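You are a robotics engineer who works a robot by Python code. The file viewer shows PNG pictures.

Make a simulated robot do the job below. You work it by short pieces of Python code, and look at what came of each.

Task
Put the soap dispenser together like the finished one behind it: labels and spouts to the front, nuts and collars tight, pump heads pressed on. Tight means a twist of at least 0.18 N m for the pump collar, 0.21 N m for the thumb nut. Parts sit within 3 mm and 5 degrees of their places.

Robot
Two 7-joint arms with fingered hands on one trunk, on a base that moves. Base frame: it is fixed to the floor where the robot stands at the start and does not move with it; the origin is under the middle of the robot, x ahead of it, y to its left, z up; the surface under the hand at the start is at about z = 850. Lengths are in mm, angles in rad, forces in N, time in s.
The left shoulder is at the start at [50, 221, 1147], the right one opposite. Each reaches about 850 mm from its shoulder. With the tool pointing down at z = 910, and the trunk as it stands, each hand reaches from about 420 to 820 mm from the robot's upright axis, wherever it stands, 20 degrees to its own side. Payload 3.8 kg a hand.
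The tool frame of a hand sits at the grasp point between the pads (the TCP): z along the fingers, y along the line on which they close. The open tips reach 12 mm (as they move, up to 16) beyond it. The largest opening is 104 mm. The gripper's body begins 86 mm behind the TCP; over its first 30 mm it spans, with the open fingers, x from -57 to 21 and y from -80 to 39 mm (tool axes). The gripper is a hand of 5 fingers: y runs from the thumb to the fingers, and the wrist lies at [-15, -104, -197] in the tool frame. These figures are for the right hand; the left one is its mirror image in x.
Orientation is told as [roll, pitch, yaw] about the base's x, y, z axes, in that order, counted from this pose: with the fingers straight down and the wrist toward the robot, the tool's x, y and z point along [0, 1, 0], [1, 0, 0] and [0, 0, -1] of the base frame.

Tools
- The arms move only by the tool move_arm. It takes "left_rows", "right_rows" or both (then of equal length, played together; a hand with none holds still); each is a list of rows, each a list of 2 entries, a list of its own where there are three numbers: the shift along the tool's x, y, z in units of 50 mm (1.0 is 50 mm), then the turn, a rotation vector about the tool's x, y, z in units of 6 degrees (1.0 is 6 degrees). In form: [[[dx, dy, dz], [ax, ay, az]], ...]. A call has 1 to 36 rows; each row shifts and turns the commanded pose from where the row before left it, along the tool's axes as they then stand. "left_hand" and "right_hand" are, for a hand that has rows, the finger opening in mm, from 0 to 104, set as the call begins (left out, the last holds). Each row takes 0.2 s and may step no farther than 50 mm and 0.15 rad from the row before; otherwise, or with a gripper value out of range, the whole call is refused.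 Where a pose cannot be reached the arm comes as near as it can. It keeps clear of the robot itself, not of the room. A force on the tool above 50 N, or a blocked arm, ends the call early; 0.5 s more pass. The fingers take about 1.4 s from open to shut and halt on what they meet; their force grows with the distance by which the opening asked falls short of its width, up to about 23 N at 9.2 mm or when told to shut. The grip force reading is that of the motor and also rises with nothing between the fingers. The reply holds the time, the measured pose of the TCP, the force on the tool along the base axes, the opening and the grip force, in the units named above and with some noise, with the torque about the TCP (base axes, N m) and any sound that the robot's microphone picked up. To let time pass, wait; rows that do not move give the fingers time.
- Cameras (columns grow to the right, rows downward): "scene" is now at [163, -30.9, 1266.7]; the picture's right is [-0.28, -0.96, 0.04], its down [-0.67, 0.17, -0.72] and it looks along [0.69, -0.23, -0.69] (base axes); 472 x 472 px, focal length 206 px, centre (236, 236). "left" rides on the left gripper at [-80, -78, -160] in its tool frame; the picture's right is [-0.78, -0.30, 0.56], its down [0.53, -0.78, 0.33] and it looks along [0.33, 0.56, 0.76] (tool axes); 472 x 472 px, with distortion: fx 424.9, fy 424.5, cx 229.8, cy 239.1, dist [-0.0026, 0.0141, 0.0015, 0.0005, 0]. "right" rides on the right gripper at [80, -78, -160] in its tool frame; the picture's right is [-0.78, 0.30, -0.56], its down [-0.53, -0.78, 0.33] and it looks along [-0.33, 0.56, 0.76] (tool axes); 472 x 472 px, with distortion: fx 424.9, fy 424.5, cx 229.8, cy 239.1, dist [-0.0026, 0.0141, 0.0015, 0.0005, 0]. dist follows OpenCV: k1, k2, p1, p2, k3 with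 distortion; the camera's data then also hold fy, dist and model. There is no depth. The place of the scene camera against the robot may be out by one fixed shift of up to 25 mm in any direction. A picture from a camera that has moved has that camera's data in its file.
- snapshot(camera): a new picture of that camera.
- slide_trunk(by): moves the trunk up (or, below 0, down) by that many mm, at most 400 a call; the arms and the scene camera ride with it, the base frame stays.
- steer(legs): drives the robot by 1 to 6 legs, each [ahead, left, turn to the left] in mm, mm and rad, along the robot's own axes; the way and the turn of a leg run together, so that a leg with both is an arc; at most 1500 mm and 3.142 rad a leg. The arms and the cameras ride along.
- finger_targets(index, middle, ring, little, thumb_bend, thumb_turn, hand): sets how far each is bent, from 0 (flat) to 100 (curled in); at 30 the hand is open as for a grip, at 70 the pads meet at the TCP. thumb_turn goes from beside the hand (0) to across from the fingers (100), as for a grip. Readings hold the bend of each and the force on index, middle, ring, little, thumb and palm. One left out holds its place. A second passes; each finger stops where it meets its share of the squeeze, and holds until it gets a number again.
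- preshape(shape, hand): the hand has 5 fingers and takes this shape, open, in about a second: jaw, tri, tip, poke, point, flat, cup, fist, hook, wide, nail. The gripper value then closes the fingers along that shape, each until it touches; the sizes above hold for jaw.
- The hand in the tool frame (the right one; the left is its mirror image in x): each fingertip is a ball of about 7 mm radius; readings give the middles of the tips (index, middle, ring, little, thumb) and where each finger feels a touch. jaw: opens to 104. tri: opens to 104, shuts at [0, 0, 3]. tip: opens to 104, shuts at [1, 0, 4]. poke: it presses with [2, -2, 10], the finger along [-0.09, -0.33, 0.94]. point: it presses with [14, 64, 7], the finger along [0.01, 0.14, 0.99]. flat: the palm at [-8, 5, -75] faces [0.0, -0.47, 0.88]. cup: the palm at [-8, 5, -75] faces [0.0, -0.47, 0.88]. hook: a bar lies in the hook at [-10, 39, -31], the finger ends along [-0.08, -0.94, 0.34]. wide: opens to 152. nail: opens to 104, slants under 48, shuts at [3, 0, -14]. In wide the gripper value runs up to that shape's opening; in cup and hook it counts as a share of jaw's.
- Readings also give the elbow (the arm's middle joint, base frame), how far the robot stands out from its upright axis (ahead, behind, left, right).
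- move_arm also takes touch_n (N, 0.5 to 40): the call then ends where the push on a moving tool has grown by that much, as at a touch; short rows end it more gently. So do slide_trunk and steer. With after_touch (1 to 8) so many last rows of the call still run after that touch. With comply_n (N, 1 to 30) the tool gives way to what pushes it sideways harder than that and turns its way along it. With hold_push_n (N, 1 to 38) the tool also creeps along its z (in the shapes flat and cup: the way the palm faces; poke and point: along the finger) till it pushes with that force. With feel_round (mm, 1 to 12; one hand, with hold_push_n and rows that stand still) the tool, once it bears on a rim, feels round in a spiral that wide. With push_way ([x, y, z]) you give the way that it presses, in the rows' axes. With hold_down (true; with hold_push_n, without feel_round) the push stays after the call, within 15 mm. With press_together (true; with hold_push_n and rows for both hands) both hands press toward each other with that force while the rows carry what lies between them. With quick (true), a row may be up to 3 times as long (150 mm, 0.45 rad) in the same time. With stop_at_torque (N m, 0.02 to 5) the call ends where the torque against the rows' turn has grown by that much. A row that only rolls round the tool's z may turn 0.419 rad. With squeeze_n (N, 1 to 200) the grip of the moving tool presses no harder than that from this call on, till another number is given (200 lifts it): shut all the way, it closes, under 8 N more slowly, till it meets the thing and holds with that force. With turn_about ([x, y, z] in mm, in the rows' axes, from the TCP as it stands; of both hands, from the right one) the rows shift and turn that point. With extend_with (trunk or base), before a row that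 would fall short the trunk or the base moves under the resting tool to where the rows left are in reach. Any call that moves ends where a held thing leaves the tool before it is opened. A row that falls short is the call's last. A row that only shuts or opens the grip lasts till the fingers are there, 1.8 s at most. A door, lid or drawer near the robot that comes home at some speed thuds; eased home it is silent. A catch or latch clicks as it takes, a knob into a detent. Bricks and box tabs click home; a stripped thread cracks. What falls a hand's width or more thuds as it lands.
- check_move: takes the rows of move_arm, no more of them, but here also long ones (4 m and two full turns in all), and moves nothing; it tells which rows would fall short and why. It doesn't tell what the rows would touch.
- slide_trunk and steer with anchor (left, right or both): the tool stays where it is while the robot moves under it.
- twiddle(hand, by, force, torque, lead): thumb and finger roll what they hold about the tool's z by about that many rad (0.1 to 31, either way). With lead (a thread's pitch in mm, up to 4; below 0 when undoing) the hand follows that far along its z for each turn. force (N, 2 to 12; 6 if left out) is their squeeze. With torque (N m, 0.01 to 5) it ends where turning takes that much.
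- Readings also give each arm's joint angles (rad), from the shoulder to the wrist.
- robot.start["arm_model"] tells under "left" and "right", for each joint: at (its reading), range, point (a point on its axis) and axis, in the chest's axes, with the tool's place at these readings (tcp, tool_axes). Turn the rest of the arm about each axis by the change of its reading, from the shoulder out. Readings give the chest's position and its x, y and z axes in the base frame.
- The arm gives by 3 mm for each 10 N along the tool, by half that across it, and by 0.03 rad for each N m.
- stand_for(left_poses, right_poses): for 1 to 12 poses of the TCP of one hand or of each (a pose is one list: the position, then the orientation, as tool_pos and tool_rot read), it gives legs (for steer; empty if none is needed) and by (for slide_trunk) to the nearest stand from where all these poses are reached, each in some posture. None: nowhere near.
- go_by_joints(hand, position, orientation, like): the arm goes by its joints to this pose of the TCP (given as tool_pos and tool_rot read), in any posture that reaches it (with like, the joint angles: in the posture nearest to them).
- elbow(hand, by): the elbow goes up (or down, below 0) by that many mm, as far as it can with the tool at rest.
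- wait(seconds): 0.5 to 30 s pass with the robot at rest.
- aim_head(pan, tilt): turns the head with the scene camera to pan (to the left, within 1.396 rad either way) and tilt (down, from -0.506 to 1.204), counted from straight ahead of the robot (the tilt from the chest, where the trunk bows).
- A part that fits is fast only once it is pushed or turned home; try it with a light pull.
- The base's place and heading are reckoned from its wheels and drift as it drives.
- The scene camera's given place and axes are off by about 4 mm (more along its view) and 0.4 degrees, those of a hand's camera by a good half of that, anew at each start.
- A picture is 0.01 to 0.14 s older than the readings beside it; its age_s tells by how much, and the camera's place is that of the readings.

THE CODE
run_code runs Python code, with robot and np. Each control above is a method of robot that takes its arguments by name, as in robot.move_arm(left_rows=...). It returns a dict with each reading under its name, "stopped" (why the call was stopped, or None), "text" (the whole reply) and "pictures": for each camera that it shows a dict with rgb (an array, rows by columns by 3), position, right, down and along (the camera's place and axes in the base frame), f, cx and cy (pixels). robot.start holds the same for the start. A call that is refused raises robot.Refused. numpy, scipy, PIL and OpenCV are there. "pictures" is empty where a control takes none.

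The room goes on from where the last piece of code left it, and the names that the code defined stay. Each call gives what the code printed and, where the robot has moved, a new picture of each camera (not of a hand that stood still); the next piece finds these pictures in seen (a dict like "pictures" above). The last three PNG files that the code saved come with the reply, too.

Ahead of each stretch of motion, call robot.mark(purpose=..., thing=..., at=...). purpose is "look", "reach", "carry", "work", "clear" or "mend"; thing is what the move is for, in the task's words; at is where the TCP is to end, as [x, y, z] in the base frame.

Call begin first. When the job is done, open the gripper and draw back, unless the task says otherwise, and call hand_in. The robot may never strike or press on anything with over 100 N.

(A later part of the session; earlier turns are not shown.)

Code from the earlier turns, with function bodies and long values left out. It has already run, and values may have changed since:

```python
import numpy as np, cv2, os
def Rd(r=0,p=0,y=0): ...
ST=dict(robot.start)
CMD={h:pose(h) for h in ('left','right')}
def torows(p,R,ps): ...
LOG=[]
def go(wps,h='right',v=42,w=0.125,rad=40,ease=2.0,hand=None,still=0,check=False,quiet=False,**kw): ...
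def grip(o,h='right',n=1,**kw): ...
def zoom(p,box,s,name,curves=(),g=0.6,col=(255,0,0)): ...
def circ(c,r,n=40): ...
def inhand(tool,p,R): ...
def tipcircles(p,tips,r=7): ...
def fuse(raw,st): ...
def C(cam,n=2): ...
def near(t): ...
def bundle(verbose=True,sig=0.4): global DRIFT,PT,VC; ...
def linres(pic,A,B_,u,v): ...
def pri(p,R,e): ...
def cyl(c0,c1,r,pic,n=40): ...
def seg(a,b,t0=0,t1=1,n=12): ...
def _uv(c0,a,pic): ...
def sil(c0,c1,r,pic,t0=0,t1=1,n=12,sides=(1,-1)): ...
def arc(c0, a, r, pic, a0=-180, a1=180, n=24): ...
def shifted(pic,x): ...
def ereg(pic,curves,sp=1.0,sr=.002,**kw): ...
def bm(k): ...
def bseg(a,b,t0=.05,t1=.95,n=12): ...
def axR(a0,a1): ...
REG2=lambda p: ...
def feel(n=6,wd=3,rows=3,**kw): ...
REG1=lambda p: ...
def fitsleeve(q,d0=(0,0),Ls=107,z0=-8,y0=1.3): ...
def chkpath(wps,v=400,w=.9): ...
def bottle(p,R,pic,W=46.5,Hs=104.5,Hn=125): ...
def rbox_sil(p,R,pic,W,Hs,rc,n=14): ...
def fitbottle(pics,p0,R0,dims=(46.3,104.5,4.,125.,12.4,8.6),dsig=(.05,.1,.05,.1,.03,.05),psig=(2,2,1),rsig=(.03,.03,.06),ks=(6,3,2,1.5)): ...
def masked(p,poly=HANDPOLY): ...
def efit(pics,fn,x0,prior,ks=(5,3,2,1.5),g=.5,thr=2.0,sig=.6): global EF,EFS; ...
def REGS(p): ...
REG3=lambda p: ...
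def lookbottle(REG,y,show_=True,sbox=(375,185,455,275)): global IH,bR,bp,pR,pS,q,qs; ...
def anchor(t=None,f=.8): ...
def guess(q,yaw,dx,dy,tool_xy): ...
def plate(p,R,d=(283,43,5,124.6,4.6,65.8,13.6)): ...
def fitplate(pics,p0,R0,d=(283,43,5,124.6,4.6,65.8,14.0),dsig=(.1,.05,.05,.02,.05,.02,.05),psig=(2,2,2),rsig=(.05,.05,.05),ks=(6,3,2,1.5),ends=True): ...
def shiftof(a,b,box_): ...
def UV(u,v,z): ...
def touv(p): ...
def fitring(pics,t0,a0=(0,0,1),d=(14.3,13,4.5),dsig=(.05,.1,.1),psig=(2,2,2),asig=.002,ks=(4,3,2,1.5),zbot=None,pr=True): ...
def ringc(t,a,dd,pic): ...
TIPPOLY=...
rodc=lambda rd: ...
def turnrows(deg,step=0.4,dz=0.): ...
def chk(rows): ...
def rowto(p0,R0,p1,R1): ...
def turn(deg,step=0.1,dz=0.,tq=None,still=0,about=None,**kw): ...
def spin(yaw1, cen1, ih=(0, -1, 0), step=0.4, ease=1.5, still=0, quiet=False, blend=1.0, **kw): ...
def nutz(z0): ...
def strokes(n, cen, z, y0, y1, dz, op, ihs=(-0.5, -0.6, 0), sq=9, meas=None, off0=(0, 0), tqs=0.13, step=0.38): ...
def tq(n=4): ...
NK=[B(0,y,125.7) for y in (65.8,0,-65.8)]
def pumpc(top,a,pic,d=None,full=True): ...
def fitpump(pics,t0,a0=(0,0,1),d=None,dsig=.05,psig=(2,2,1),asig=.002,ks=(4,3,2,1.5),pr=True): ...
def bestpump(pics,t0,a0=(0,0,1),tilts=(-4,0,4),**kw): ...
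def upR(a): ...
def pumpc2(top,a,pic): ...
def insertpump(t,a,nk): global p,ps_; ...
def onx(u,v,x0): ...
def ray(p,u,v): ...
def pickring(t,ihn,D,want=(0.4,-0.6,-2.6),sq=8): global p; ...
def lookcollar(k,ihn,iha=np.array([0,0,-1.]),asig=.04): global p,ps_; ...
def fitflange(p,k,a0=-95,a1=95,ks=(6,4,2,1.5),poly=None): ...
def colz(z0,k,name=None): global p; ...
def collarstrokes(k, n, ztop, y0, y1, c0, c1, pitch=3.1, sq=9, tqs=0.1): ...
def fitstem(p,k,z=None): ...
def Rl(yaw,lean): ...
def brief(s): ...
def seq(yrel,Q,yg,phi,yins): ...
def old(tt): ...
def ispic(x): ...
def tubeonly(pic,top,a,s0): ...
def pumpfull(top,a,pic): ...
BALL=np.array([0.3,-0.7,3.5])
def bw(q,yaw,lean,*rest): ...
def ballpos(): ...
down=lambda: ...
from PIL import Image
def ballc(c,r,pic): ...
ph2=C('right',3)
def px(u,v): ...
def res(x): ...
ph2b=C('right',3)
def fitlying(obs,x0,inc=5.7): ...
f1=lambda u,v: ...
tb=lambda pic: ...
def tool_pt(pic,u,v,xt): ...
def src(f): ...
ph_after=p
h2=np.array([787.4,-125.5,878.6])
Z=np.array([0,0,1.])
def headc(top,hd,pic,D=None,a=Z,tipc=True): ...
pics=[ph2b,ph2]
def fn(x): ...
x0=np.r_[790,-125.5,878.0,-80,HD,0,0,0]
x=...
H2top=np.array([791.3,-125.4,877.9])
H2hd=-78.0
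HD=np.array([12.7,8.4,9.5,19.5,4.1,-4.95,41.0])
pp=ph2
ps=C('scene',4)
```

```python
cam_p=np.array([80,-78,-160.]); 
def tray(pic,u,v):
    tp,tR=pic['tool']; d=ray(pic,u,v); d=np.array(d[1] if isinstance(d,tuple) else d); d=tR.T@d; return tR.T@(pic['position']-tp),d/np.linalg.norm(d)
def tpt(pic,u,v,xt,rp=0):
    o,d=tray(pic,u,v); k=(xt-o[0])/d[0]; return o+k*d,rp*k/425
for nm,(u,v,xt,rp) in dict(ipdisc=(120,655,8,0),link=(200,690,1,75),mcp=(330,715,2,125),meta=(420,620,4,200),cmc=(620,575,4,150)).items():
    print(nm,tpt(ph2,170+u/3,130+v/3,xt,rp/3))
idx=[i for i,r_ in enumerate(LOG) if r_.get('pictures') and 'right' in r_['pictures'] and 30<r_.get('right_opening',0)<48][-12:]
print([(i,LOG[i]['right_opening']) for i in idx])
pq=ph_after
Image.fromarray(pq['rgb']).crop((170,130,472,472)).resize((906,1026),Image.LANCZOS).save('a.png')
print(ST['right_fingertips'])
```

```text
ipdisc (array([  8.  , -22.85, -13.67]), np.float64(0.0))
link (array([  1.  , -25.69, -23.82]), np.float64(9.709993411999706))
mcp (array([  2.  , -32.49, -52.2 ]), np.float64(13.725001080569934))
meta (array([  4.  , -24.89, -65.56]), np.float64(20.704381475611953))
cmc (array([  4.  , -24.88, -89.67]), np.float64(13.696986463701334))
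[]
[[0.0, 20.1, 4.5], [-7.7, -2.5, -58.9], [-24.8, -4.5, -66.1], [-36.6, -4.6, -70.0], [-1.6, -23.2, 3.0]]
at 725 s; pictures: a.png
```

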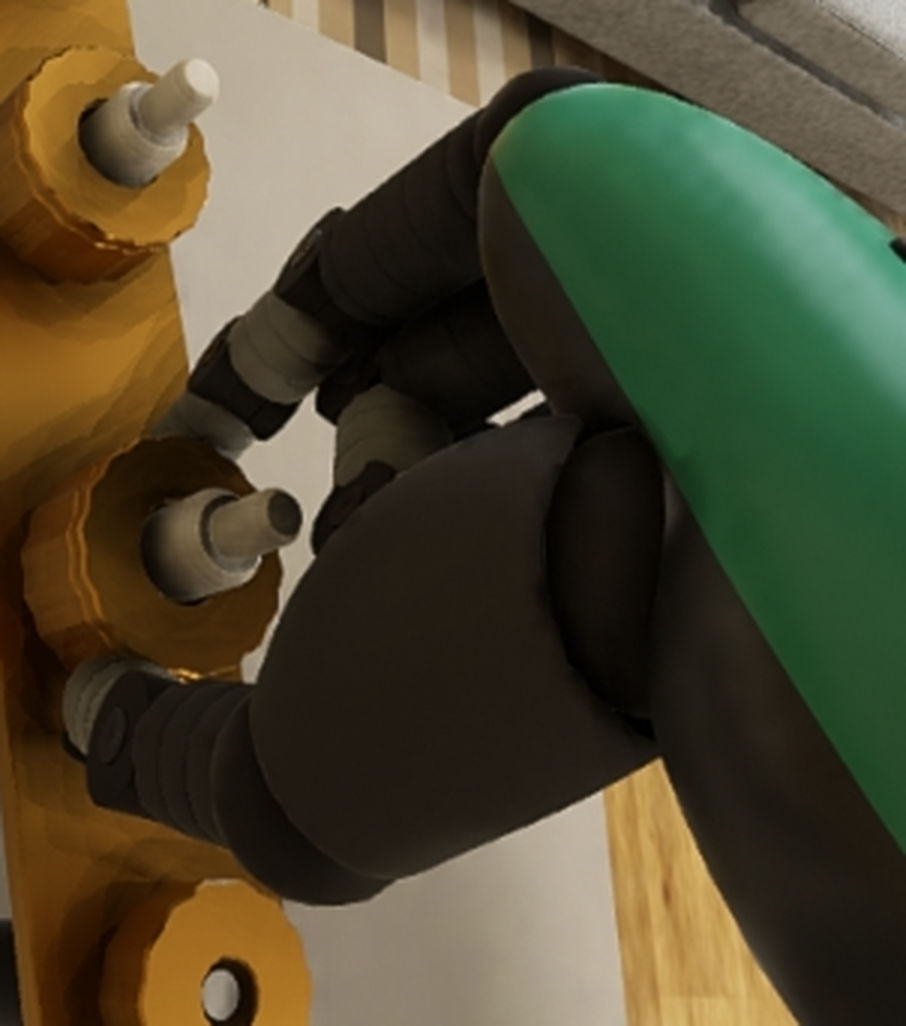

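```python
c_,Rc=CMD['right']
YH,LH=-91,51
Wa=[(c_+[0,0,52],Rc),bw([610,-250,1035],-105,25),bw([690,-128,958],YH,LH),bw([728,-124.3,921],YH,LH)]
Wb=[bw([777,-125.2,879],YH,LH),bw([791.8,-125.4,873.7],YH,LH)]
print(chkpath(Wa+Wb))
# afterwards: set-down and regrasp options for head 2
def reach(W): return chkpath(W)[:150]
for k in range(3):
    for y in (-140,-120,-90,-60,60,90,120):
        r_=robot.check_move(right_rows=torows(c_,Rc,[(c_+[0,0,50],Rc)]+[(NK[k]+[0,0,45]+(c_-NK[k])*[1,1,0]*(1-f),Rd(0,0,-121.6+(y+121.6)*f)) for f in np.linspace(.1,1,10)]))
        print(k,y,str(r_['text'] if isinstance(r_,dict) else r_)[:40].replace('\n',' '),end=' | ')
    print()
```

```text
every row is in reach
0 -140 every row is in reach right fingertips a | 0 -120 every row is in reach right fingertips a | 0 -90 every row is in reach right fingertips a | 0 -60 every row is in reach right fingertips a | 0 60 every row is in reach right fingertips a | 0 90 every row is in reach right fingertips a | 0 120 every row is in reach right fingertips a | 
1 -140 every row is in reach right fingertips a | 1 -120 every row is in reach right fingertips a | 1 -90 every row is in reach right fingertips a | 1 -60 every row is in reach right fingertips a | 1 60 every row is in reach right fingertips a | 1 90 every row is in reach right fingertips a | 1 120 every row is in reach right fingertips a | 
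2 -140 every row is in reach right fingertips a | 2 -120 every row is in reach right fingertips a | 2 -90 every row is in reach right fingertips a | 2 -60 every row is in reach right fingertips a | 2 60 every row is in reach right fingertips a | 2 90 right hand would fall short: row 11 (row | 2 120 right hand would fall short: row 10, 11  |
at 725 s; pictures: scene
```

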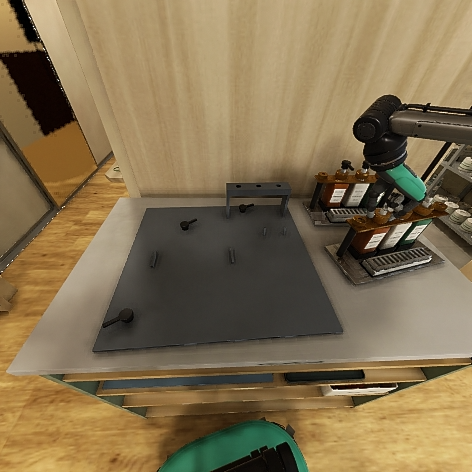

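```python
robot.mark(purpose='clear',thing='pump collar',at=[float(v) for v in c_+[0,0,52]])
r=grip(46,n=1)
robot.mark(purpose='reach',thing='pump head',at=[789,-125,876])
s=go(Wa,v=30,w=0.12,rad=30)
print(ballpos(),ST['right_joint angles'])
p=C('right',4); pl=C('left',3)
leg=[seg([762.2,-73.1,942],[762.2,-73.1,858]),seg([762.2,-73.1,858],[798.6,-79.9,858]),seg([763.8,-65.3,942],[729.4,-250.4,942],n=40)]
zoom(p,(0,100,372,472),2.5,'r.png',g=0.5,curves=headc(H2top,H2hd,p)+leg)
zoom(pl,(60,20,200,140),7,'l.png',g=0.6,curves=headc(H2top,H2hd,pl)+leg)
```

```text
t 726.2 stop: None | pos [537.8, -381.2, 985.2] rpy [   0.8    -0.23 -122.21] cmd [ 537.6 -381.2  985.3] F [-0.9, 0.5, 0.8] T [-0.01, -0.01, -0.01] open 45.9 gf 0.1 ff [0.0, 0.9, 0.0, 0.1, 0.0, 0.0]
    left_mean force : [-0.06, 0.25, -0.24]
    right_mean force : [-0.31, -0.21, 0.55]
    right_touch : [None, [-2.7, 1.3, -27.7], None, None, None]
    tips [[-0.5, 29.0, 4.3], [-9.2, -4.1, -47.7], [-25.0, -7.6, -58.0], [-35.8, -8.1, -63.3], [0.5, -31.3, 3.1]]
t 729.8 stop: None | pos [726.6, -127.9, 920.5] rpy [ 50.59   0.06 -91.5 ] cmd [ 725.08 -124.95  922.97] F [-0.3, 0.3, -1.1] T [-0.05, 0.0, 0.0] open 45.9 gf 0.0 ff [0.0, 0.1, 0.0, 0.1, 0.0, 0.0]
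[ 729.51 -127.27  918.51] [1.497, 0.634, -1.649, 1.688, 0.396, -1.737, 2.997]
at 730 s; pictures: scene, right, r.png, l.png
```

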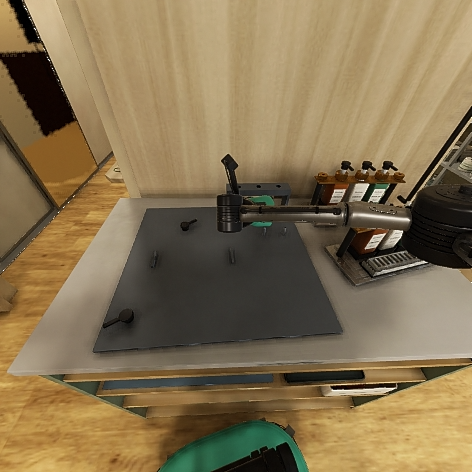

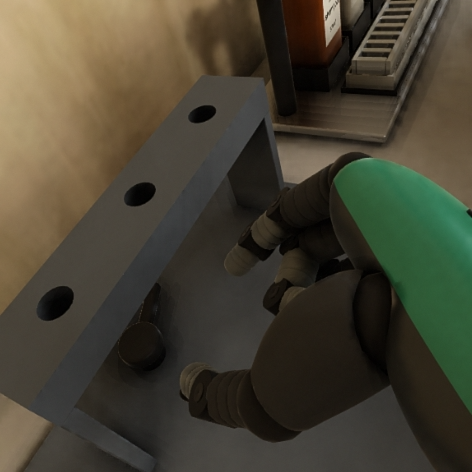

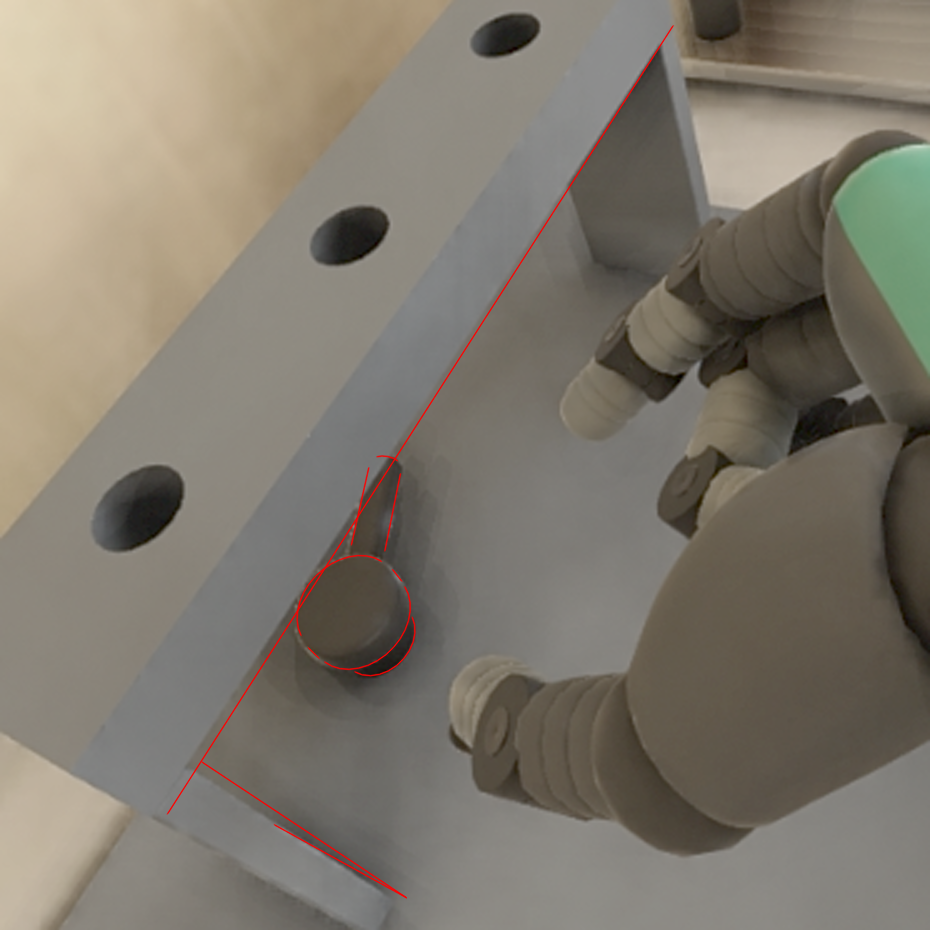

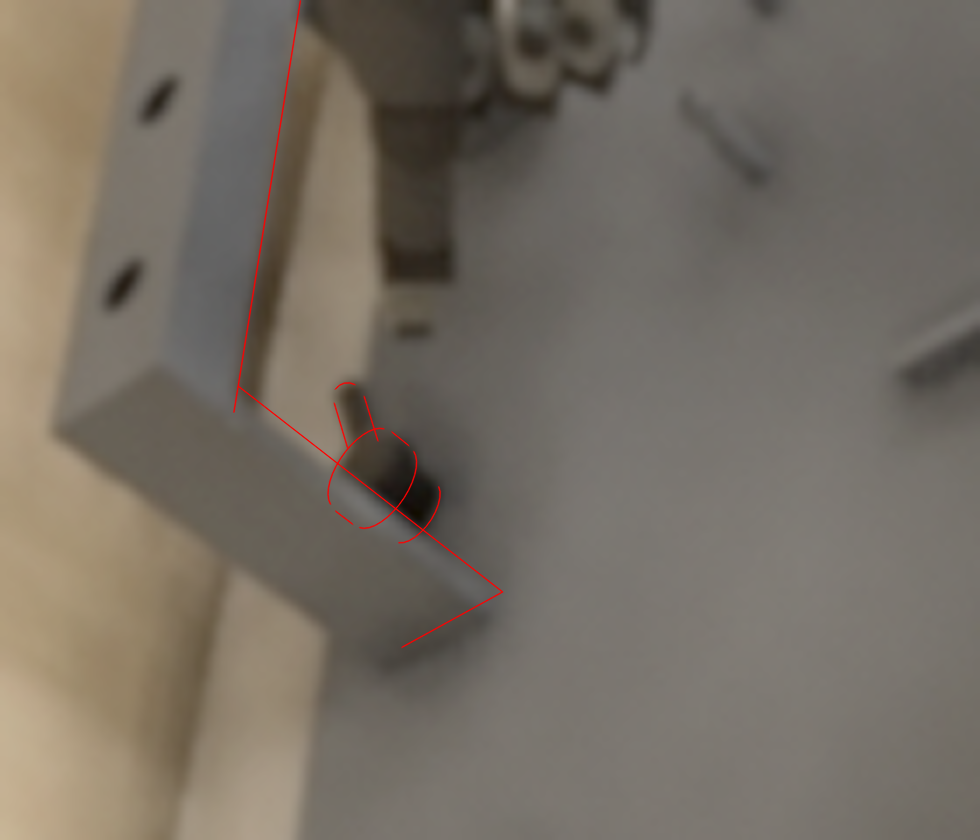

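```python
s=go([bw([776.5,-124.2,880.3],YH,LH)],v=5,hand=37,touch_n=3)
print(ballpos(),ST['right_joint angles'],ST['right_fingertips'])
p=C('right',4); pl=C('left',3)
P=np.array(ST['right_tool_pos']); R=Rd(*np.degrees(ST['right_tool_rot']))
zoom(p,(100,200,372,472),3,'r.png',g=0.5,curves=headc(H2top,H2hd,p)+leg+tb(p))
zoom(pl,(80,30,170,120),10,'l.png',g=0.6,curves=headc(H2top,H2hd,pl)+tb(pl))
```

```text
t 733.2 stop: None | pos [776.5, -126.3, 880.1] rpy [ 50.59   0.06 -91.5 ] cmd [ 773.58 -124.85  882.27] F [0.0, -0.5, -0.5] T [-0.01, -0.02, 0.0] open 36.0 gf 0.0 ff [0.1, 0.1, 0.0, 0.0, 0.1, 0.1]
[ 779.41 -125.67  878.11] [1.222, 0.483, -1.337, 1.386, 0.122, -1.614, 2.803] [[0.8, 25.7, 4.6], [-9.9, -3.5, -47.3], [-25.0, -7.0, -54.7], [-36.1, -8.1, -62.0], [0.2, -26.9, 3.1]]
at 733 s; pictures: scene, right, r.png, l.png
```

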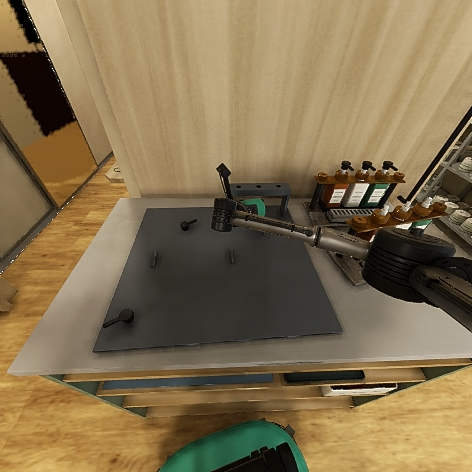

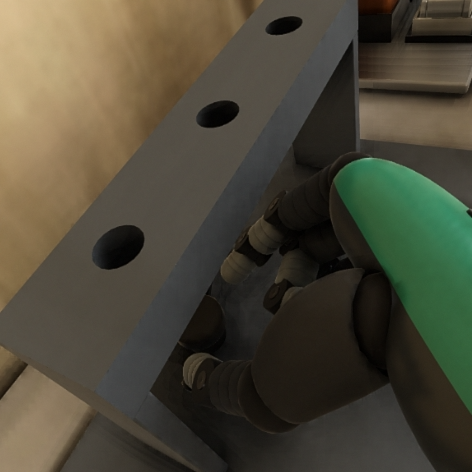

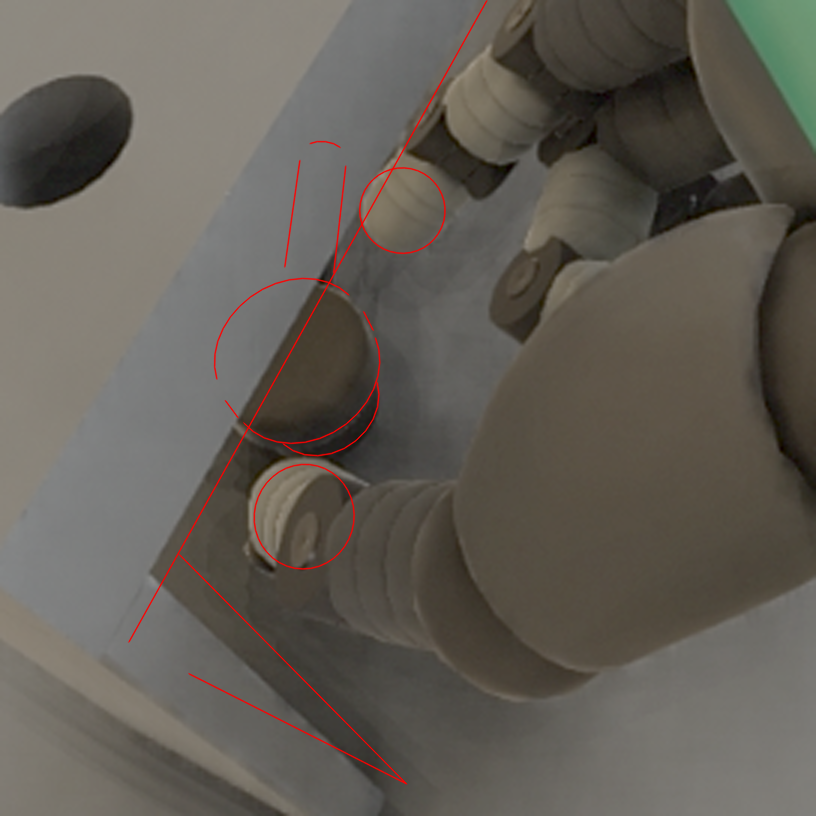

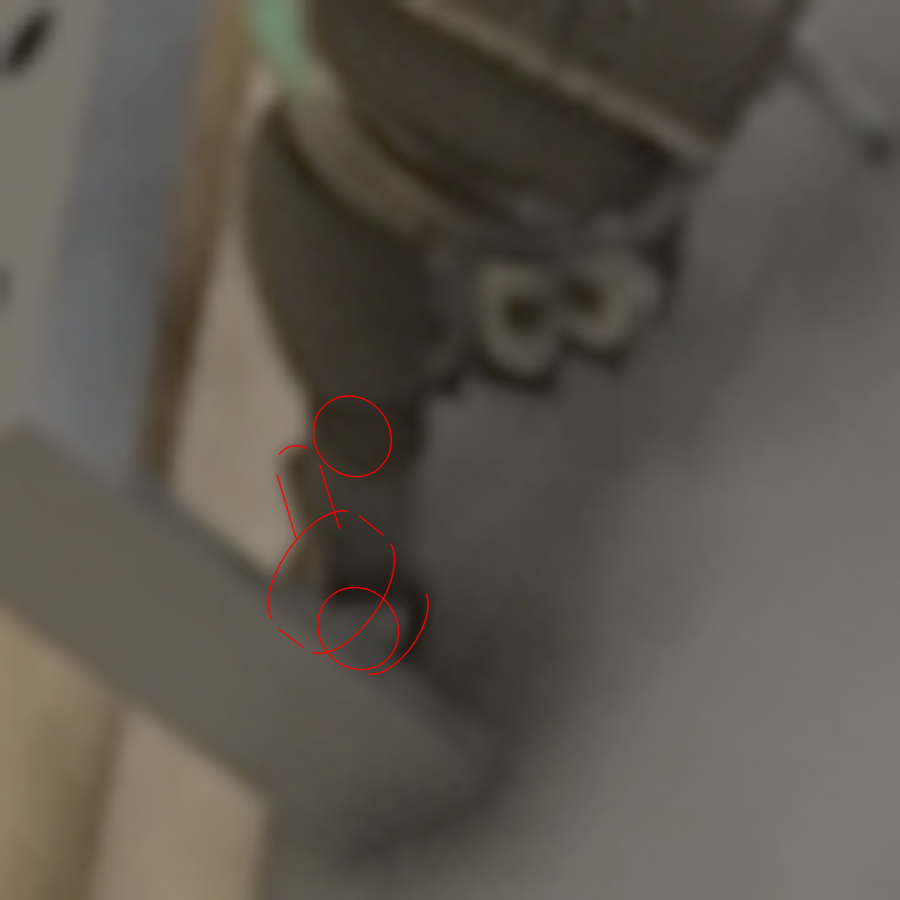

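```python
c_,Rc=CMD['right']
s=go([(c_+[6,0.1,-3.6],Rc,3),(c_+[12.8,0.2,-4.4],Rc)],v=2.2,touch_n=2.5)
print(ballpos(),ST['right_fingertips'])
p=C('right',4); pl=C('left',3)
P=np.array(ST['right_tool_pos']); R=Rd(*np.degrees(ST['right_tool_rot']))
zoom(p,(100,200,372,472),3,'r.png',g=0.5,curves=headc(H2top,H2hd,p)+tb(p))
zoom(pl,(80,30,170,120),10,'l.png',g=0.6,curves=headc(H2top,H2hd,pl)+tb(pl))
```

```text
t 735.2 stop: None | pos [787.9, -125.1, 876.3] rpy [ 50.59   0.06 -91.5 ] cmd [ 786.38 -124.65  877.87] F [0.7, 0.1, 0.7] T [0.02, -0.02, -0.01] open 36.0 gf 0.0 ff [0.1, 0.0, 0.0, 0.1, 0.0, 0.0]
[ 790.81 -124.47  874.31] [[0.8, 25.7, 4.6], [-9.9, -3.5, -47.3], [-25.0, -7.0, -54.7], [-36.1, -8.1, -62.0], [0.2, -26.9, 3.1]]
at 735 s; pictures: scene, right, r.png, l.png
```

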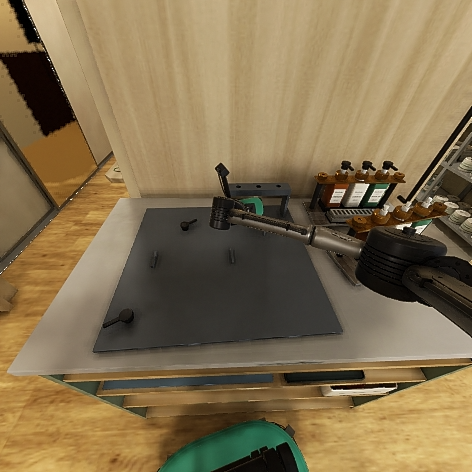

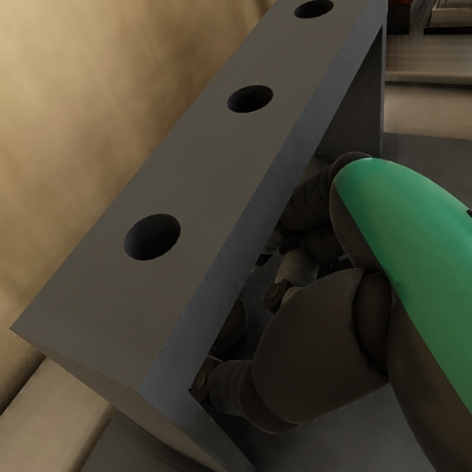

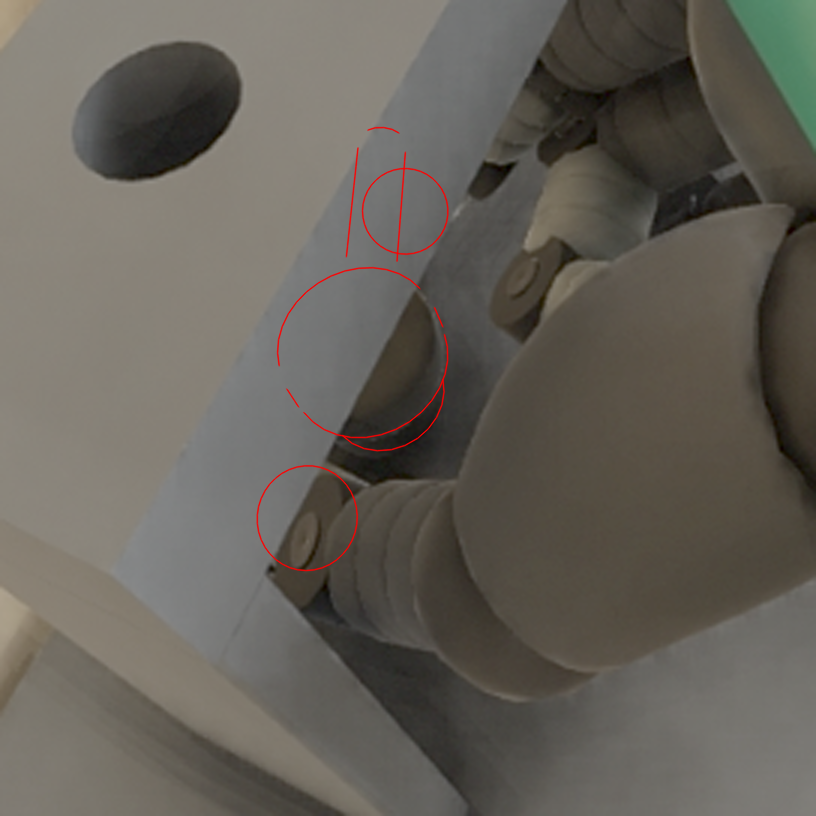

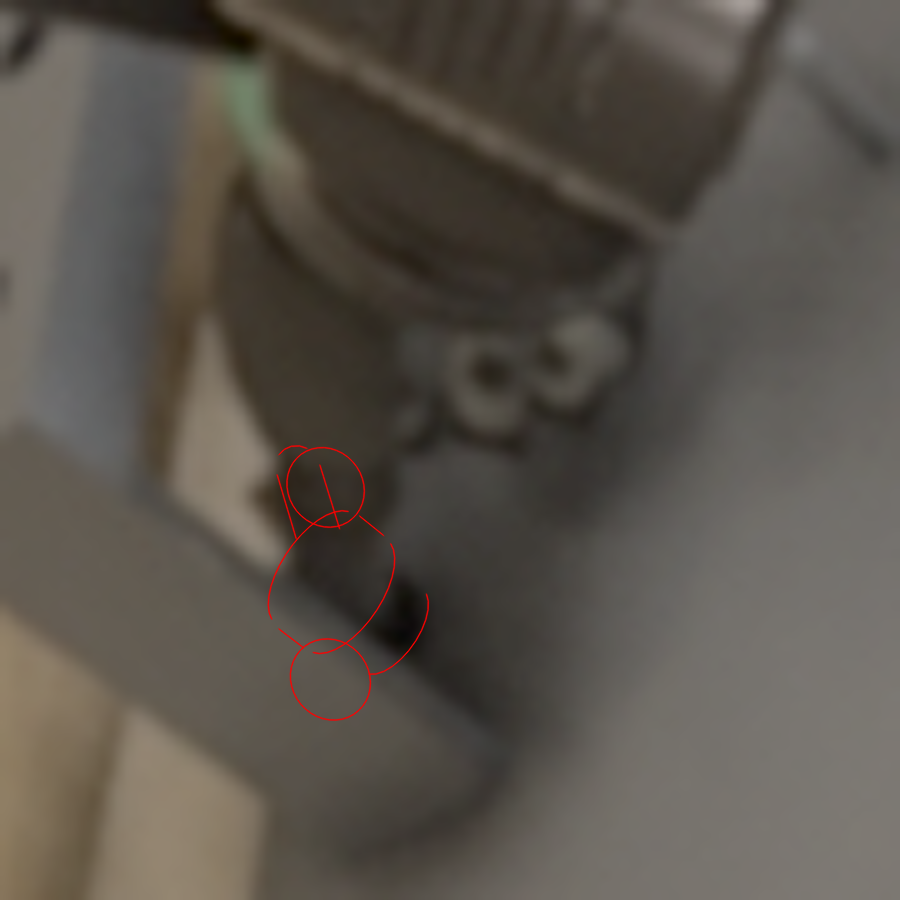

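```python
c_,Rc=CMD['right']
s=go([(c_+[1.8,-0.3,-0.4],Rc)],v=2.2,hand=0,still=5,squeeze_n=8)
print(ballpos(),ST['right_fingertips'])
p=C('right',4); pl=C('left',3)
P=np.array(ST['right_tool_pos']); R=Rd(*np.degrees(ST['right_tool_rot']))
zoom(p,(100,200,372,472),3,'r.png',g=0.5,curves=headc(H2top,-55,p)+tb(p))
zoom(pl,(80,30,170,120),10,'l.png',g=0.6,curves=headc(H2top,-55,pl)+tb(pl))
```

```text
t 736.9 stop: None | pos [790.6, -127.5, 875.0] rpy [ 50.59   0.06 -91.5 ] cmd [ 788.18 -124.95  877.47] F [0.3, 0.3, -0.4] T [0.01, 0.01, 0.03] open 22.6 gf 7.5 ff [6.9, 0.0, 0.0, 0.0, 6.8, 0.1]
    left_mean force : [-0.12, 0.01, 0.03]
    right_mean force : [-0.2, -0.19, -0.11]
    right_touch : [[0.5, 15.4, 4.2], None, None, None, [-0.8, -10.9, 2.4]]
[ 793.51 -126.87  873.01] [[-0.1, 18.5, 3.8], [-7.9, -3.1, -54.6], [-24.4, -6.5, -61.6], [-36.2, -8.2, -67.4], [0.4, -16.6, 3.4]]
at 737 s; pictures: scene, right, r.png, l.png
```

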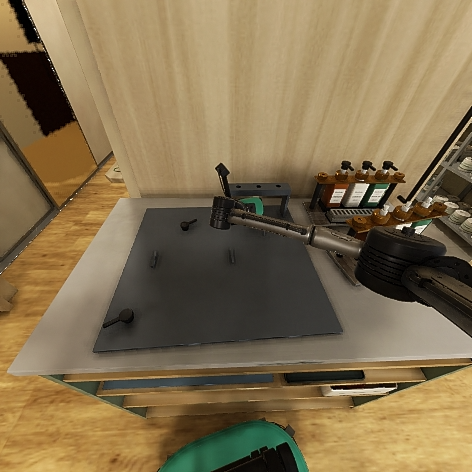

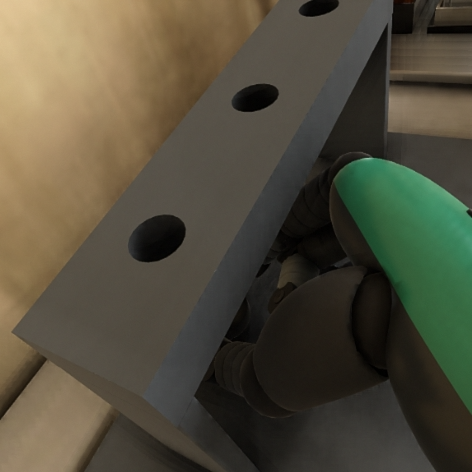

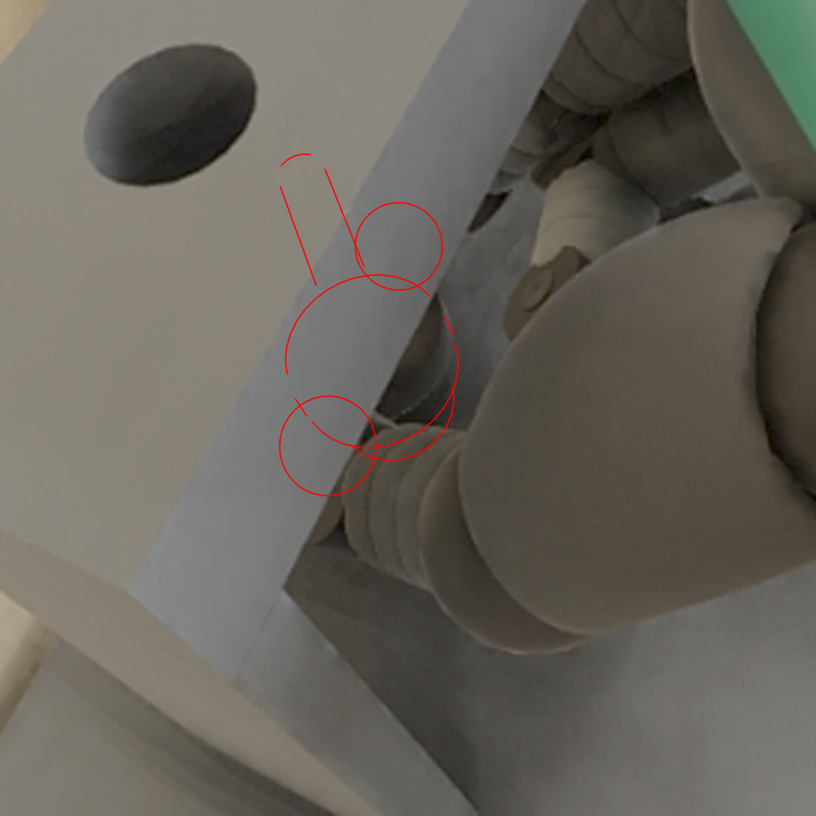

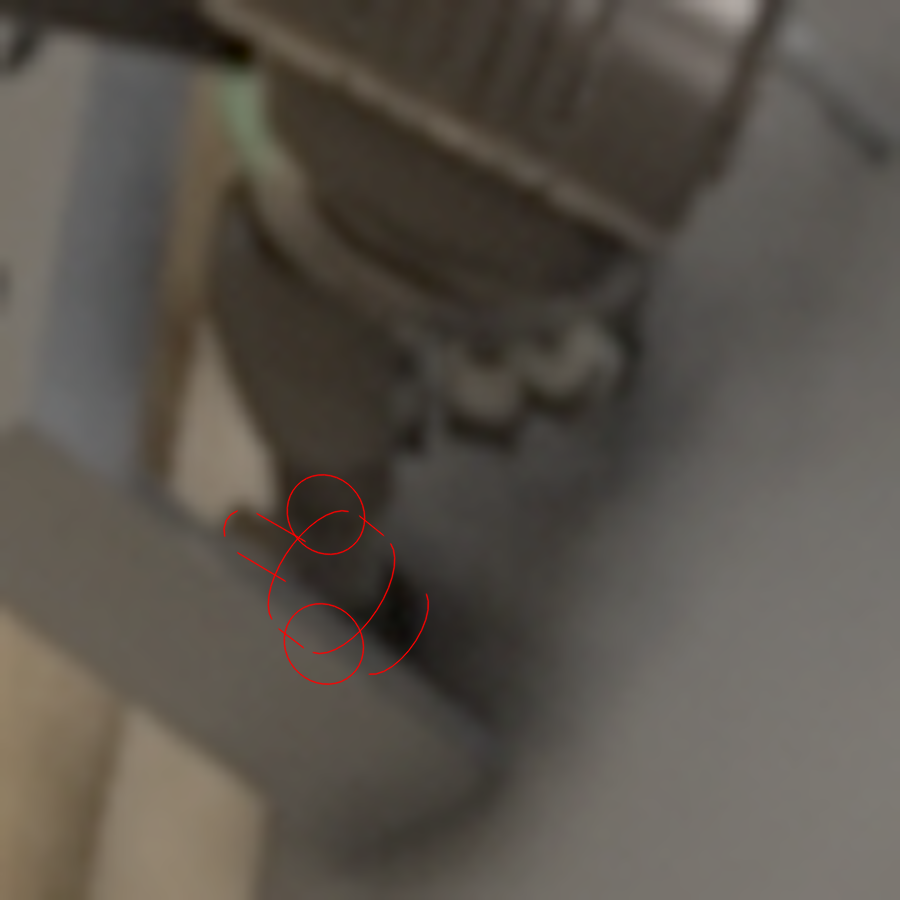

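```python
c_,Rc=CMD['right']; b0=c_+Rc@BALL
for ys in (-91,-80,-70):
    W=[bw(b0+[-3,0,3],YH,LH),bw(b0+[-58,0,44],YH,LH),bw([670,-135,922],(YH+ys)/2,LH),bw([604,-150,914],ys,LH),bw([596,-152,882],ys,LH)]
    W2=[bw([596,-152,873],ys,LH),bw([596,-152,910],ys,45),(np.array([596,-152,910.]),Rd(0,0,ys+115)),(np.array([596,-152,877.]),Rd(0,0,ys+115))]
    print(ys,chkpath(W+W2))
```

```text
-91 every row is in reach
-80 every row is in reach
-70 every row is in reach
at 737 s; pictures: scene
```

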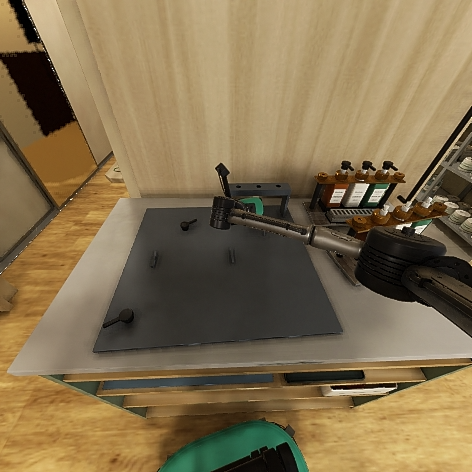

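```python
ys=-88
W=[bw(b0+[-3,0,3],YH,LH,3),bw(b0+[-58,0,44],YH,LH),bw([670,-135,922],(YH+ys)/2,LH),bw([604,-150,916],ys,LH),bw([596,-152,883],ys,LH)]
robot.mark(purpose='carry',thing='pump head',at=[593,-152,876])
s=go(W,v=17,rad=20)
print(ballpos(),ST['right_fingertips'])
p=C('right',4)
P=np.array(ST['right_tool_pos']); R=Rd(*np.degrees(ST['right_tool_rot']))
tg=ballpos()+[0,-1.5,4.8]
zoom(p,(130,220,310,400),5,'r.png',g=0.45,curves=headc(tg,-52,p)+tb(p))
```

```text
t 740.6 stop: None | pos [595.6, -153.4, 882.8] rpy [ 50.94   0.11 -88.58] cmd [ 593.12 -152.8   884.97] F [0.3, 0.1, 0.0] T [-0.03, 0.03, 0.0] open 22.5 gf 7.8 ff [6.9, 0.0, 0.0, 0.0, 6.8, 0.1]
    right_touch : [[-0.5, 14.5, 3.8], None, None, None, [0.1, -10.8, 3.4]]
[ 598.49 -152.62  880.83] [[-0.1, 18.5, 3.8], [-7.8, -1.9, -58.9], [-25.0, -4.4, -66.3], [-36.8, -5.7, -71.4], [0.4, -16.6, 3.4]]
at 741 s; pictures: scene, right, r.png
```

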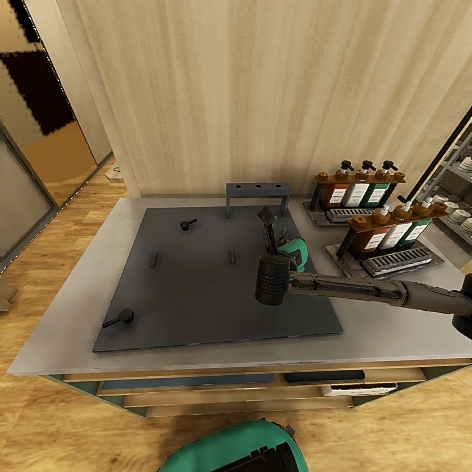

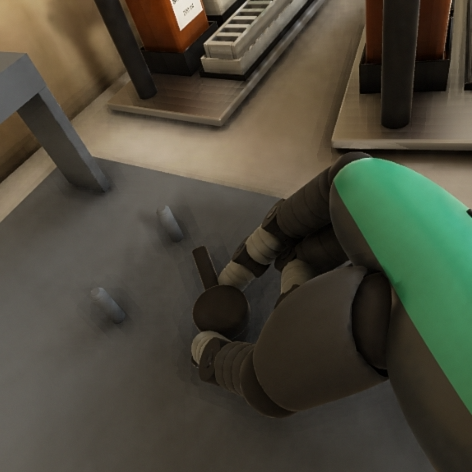

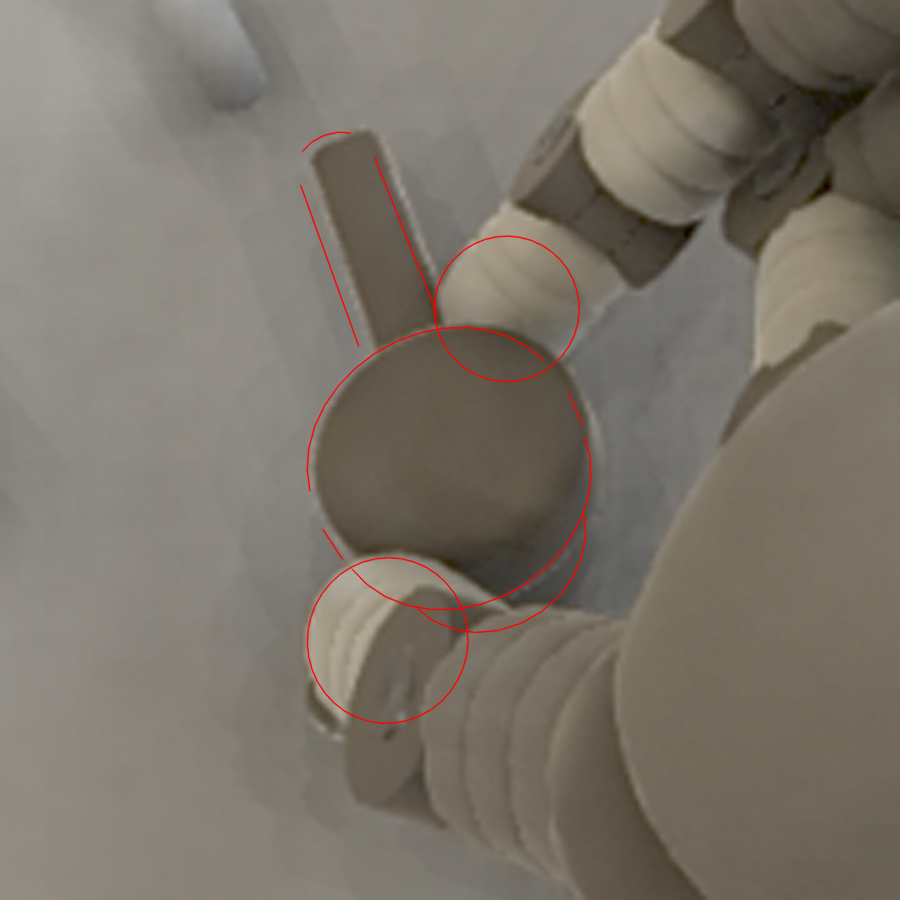

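```python
c_,Rc=CMD['right']
s=go([(c_+[0,0,-10.5],Rc)],v=1.8,touch_n=2)
print(ballpos())
bb=ballpos()
r=grip(38,n=1)
hd2=-53.; y2=hd2+84
hc=bb+[-0.5,-1.5,0]
robot.mark(purpose='reach',thing='pump head',at=[float(hc[0]),float(hc[1]),877])
W=[bw(bb+[-6,0,28],ys,48),(np.r_[hc[:2],915.],Rd(18,0,(ys+y2)/2)),(np.r_[hc[:2],898.],Rd(0,0,y2))]
s=go(W,v=20,w=0.14,rad=15)
def fithead(pics,t0,hd0,a0=Z,psig=(3,3,.7),hsig=8,asig=None,ks=(6,4,3,2,1.5),pr=True,thr=1.2):
    t0=np.array(t0,float); a0=np.array(a0,float)
    def ax_(x): return a0+np.r_[x[4:6],0]
    def fn(x): return [(i,c_) for i,pic in enumerate(pics) for c_ in headc(x[:3],x[3],pic,a=ax_(x))]
    x0=np.r_[t0,hd0,0,0]
    x=efit(pics,fn,x0,lambda x:np.r_[(x[:3]-t0)/psig,(x[3]-hd0)/hsig,x[4:6]/(asig or 1e-3)],ks=ks,thr=thr)
    a=ax_(x); a/=np.linalg.norm(a)
    if pr: print('  head',x[:3].round(1),'heading %.1f'%x[3],'tilt',np.degrees(a[:2]).round(1))
    return x[:3],x[3],a
p=C('right',5)
t,hd,a=fithead([masked(p,TIPPOLY)],np.r_[hc[:2],877.9],hd2)
print(inhand(p['tool'],t,np.eye(3))[0])
zoom(p,(120,240,320,440),4.5,'r.png',g=0.45,curves=headc(t,hd,p))
```

```text
t 742.7 stop: stopped in row 8 (right hand): the force on the tool changed by as much as was asked; the commanded pose now lies on the row's line, as far along as the tool got | pos [596.1, -153.4, 875.2] rpy [ 50.94   0.11 -88.58] cmd [ 593.12 -152.8   875.2 ] F [0.7, 0.2, 0.9] T [0.02, -0.01, 0.0] open 23.4 gf 8.0 ff [7.1, 0.0, 0.0, 0.0, 7.2, 0.0]
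    right_touch : [[0.5, 13.8, 4.0], None, None, None, [0.2, -10.8, 3.8]]
[ 598.99 -152.62  873.23]
t 744.2 stop: None | pos [593.9, -153.7, 874.8] rpy [ 50.94   0.11 -88.58] cmd [ 593.12 -152.8   875.2 ] F [0.1, -0.6, -0.8] T [-0.01, -0.02, 0.02] open 38.0 gf 0.0 ff [0.1, 0.0, 0.0, 0.1, 0.1, 0.0]
    left_mean force : [0.13, -0.12, 0.06]
    right_mean force : [-0.06, 0.01, 0.58]
    tips [[-0.2, 25.9, 4.1], [-8.0, -3.4, -48.2], [-25.3, -6.2, -56.7], [-37.1, -7.8, -63.7], [-1.0, -25.7, 3.1]]
t 748.6 stop: None | pos [600.6, -155.6, 897.1] rpy [ 0.4   0.11 30.77] cmd [ 598.49 -154.12  898.  ] F [0.3, -0.5, -0.1] T [-0.02, 0.02, -0.02] open 38.2 gf 0.0 ff [0.1, 0.1, 0.0, 0.0, 0.1, 0.0]
efit: 61/81 pts, median |res| 0.23 px, within .7px 84%
  head [ 595.8 -154.9  878.2] heading -51.3 tilt [0. 0.]
[ 3.2  -3.71 19.48]
at 749 s; pictures: scene, right, r.png
```

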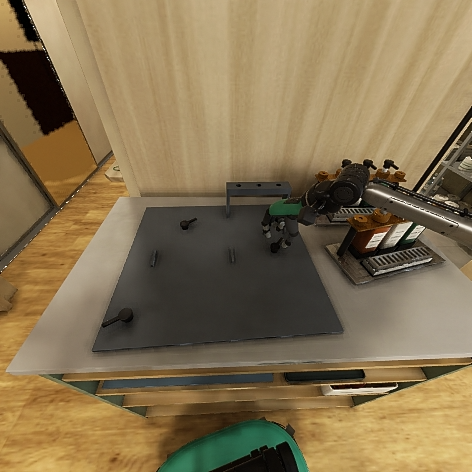

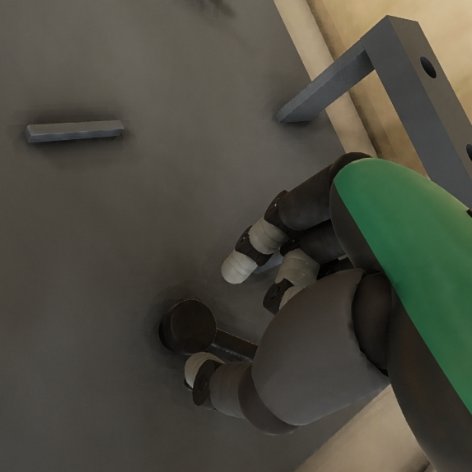

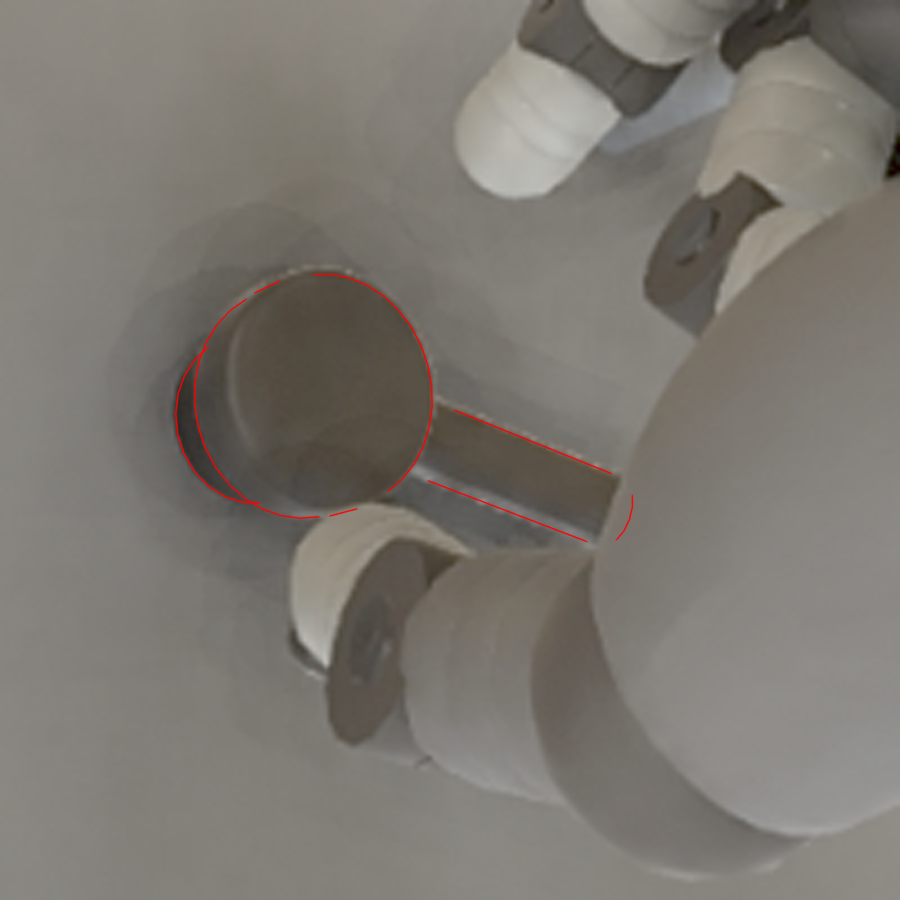

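```python
def toolhd(pic,hd):
    tR=pic['tool'][1]; return (hd-np.degrees(np.arctan2(tR[1,1],tR[0,1]))+180)%360-180
def pickhead(t,hd,want=(0.3,-0.4,-0.7),sq=10):
    global p
    ihn=inhand(p['tool'],t,np.eye(3))[0]
    c,Rc=CMD['right']; d=ihn-np.array(want)
    r=go([(c+Rc@np.r_[d[:2],6],Rc,3),(c+Rc@d,Rc)],v=9)
    p=C('right',4)
    t,hd,a=fithead([masked(p,TIPPOLY)],t,hd,psig=(3,3,.5),hsig=2)
    ihn=inhand(p['tool'],t,np.eye(3))[0]; print('before shutting',ihn,toolhd(p,hd))
    d=ihn-np.array(want); d=np.where(abs(d)>0.8,d,0); assert np.abs(d).max()<4
    c,Rc=CMD['right']
    r=go([(c+Rc@d+[0,0,-.01],Rc)],v=4,hand=0,still=4,squeeze_n=sq)
    if min(r['right_finger forces'][0],r['right_finger forces'][4])<sq*0.55: r=grip(0,n=2)
    p=C('right',5)
    return t,hd
t,hd=pickhead(t,hd)
zoom(p,(150,240,310,400),6,'r.png',g=0.45,curves=headc(t,hd,p))
```

```text
t 749.8 stop: None | pos [596.0, -154.3, 878.5] rpy [ 0.46  0.11 30.65] cmd [ 594.16 -153.34  877.82] F [0.0, 0.4, 0.2] T [-0.01, -0.01, -0.01] open 38.2 gf 0.0 ff [0.0, 0.1, 0.1, 0.1, 0.0, 0.0]
efit: 54/81 pts, median |res| 0.36 px, within .7px 89%
  head [ 595.9 -154.   878.2] heading -49.2 tilt [0. 0.]
before shutting [ 0.43  0.61 -0.33] -79.8526080363873
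t 752.0 stop: None | pos [596.4, -153.7, 877.7] rpy [ 0.46  0.   30.65] cmd [ 595.03 -152.82  877.81] F [0.2, 0.2, -0.5] T [0.01, -0.02, 0.03] open 22.8 gf 9.7 ff [8.9, 0.0, 0.0, 0.0, 8.9, 0.0]
    left_mean force : [0.03, 0.18, -0.18]
    right_mean force : [-0.06, -0.01, 0.18]
    right_touch : [[1.6, 12.8, 3.9], None, None, None, [0.5, -12.7, 2.3]]
at 752 s; pictures: scene, right, r.png
```

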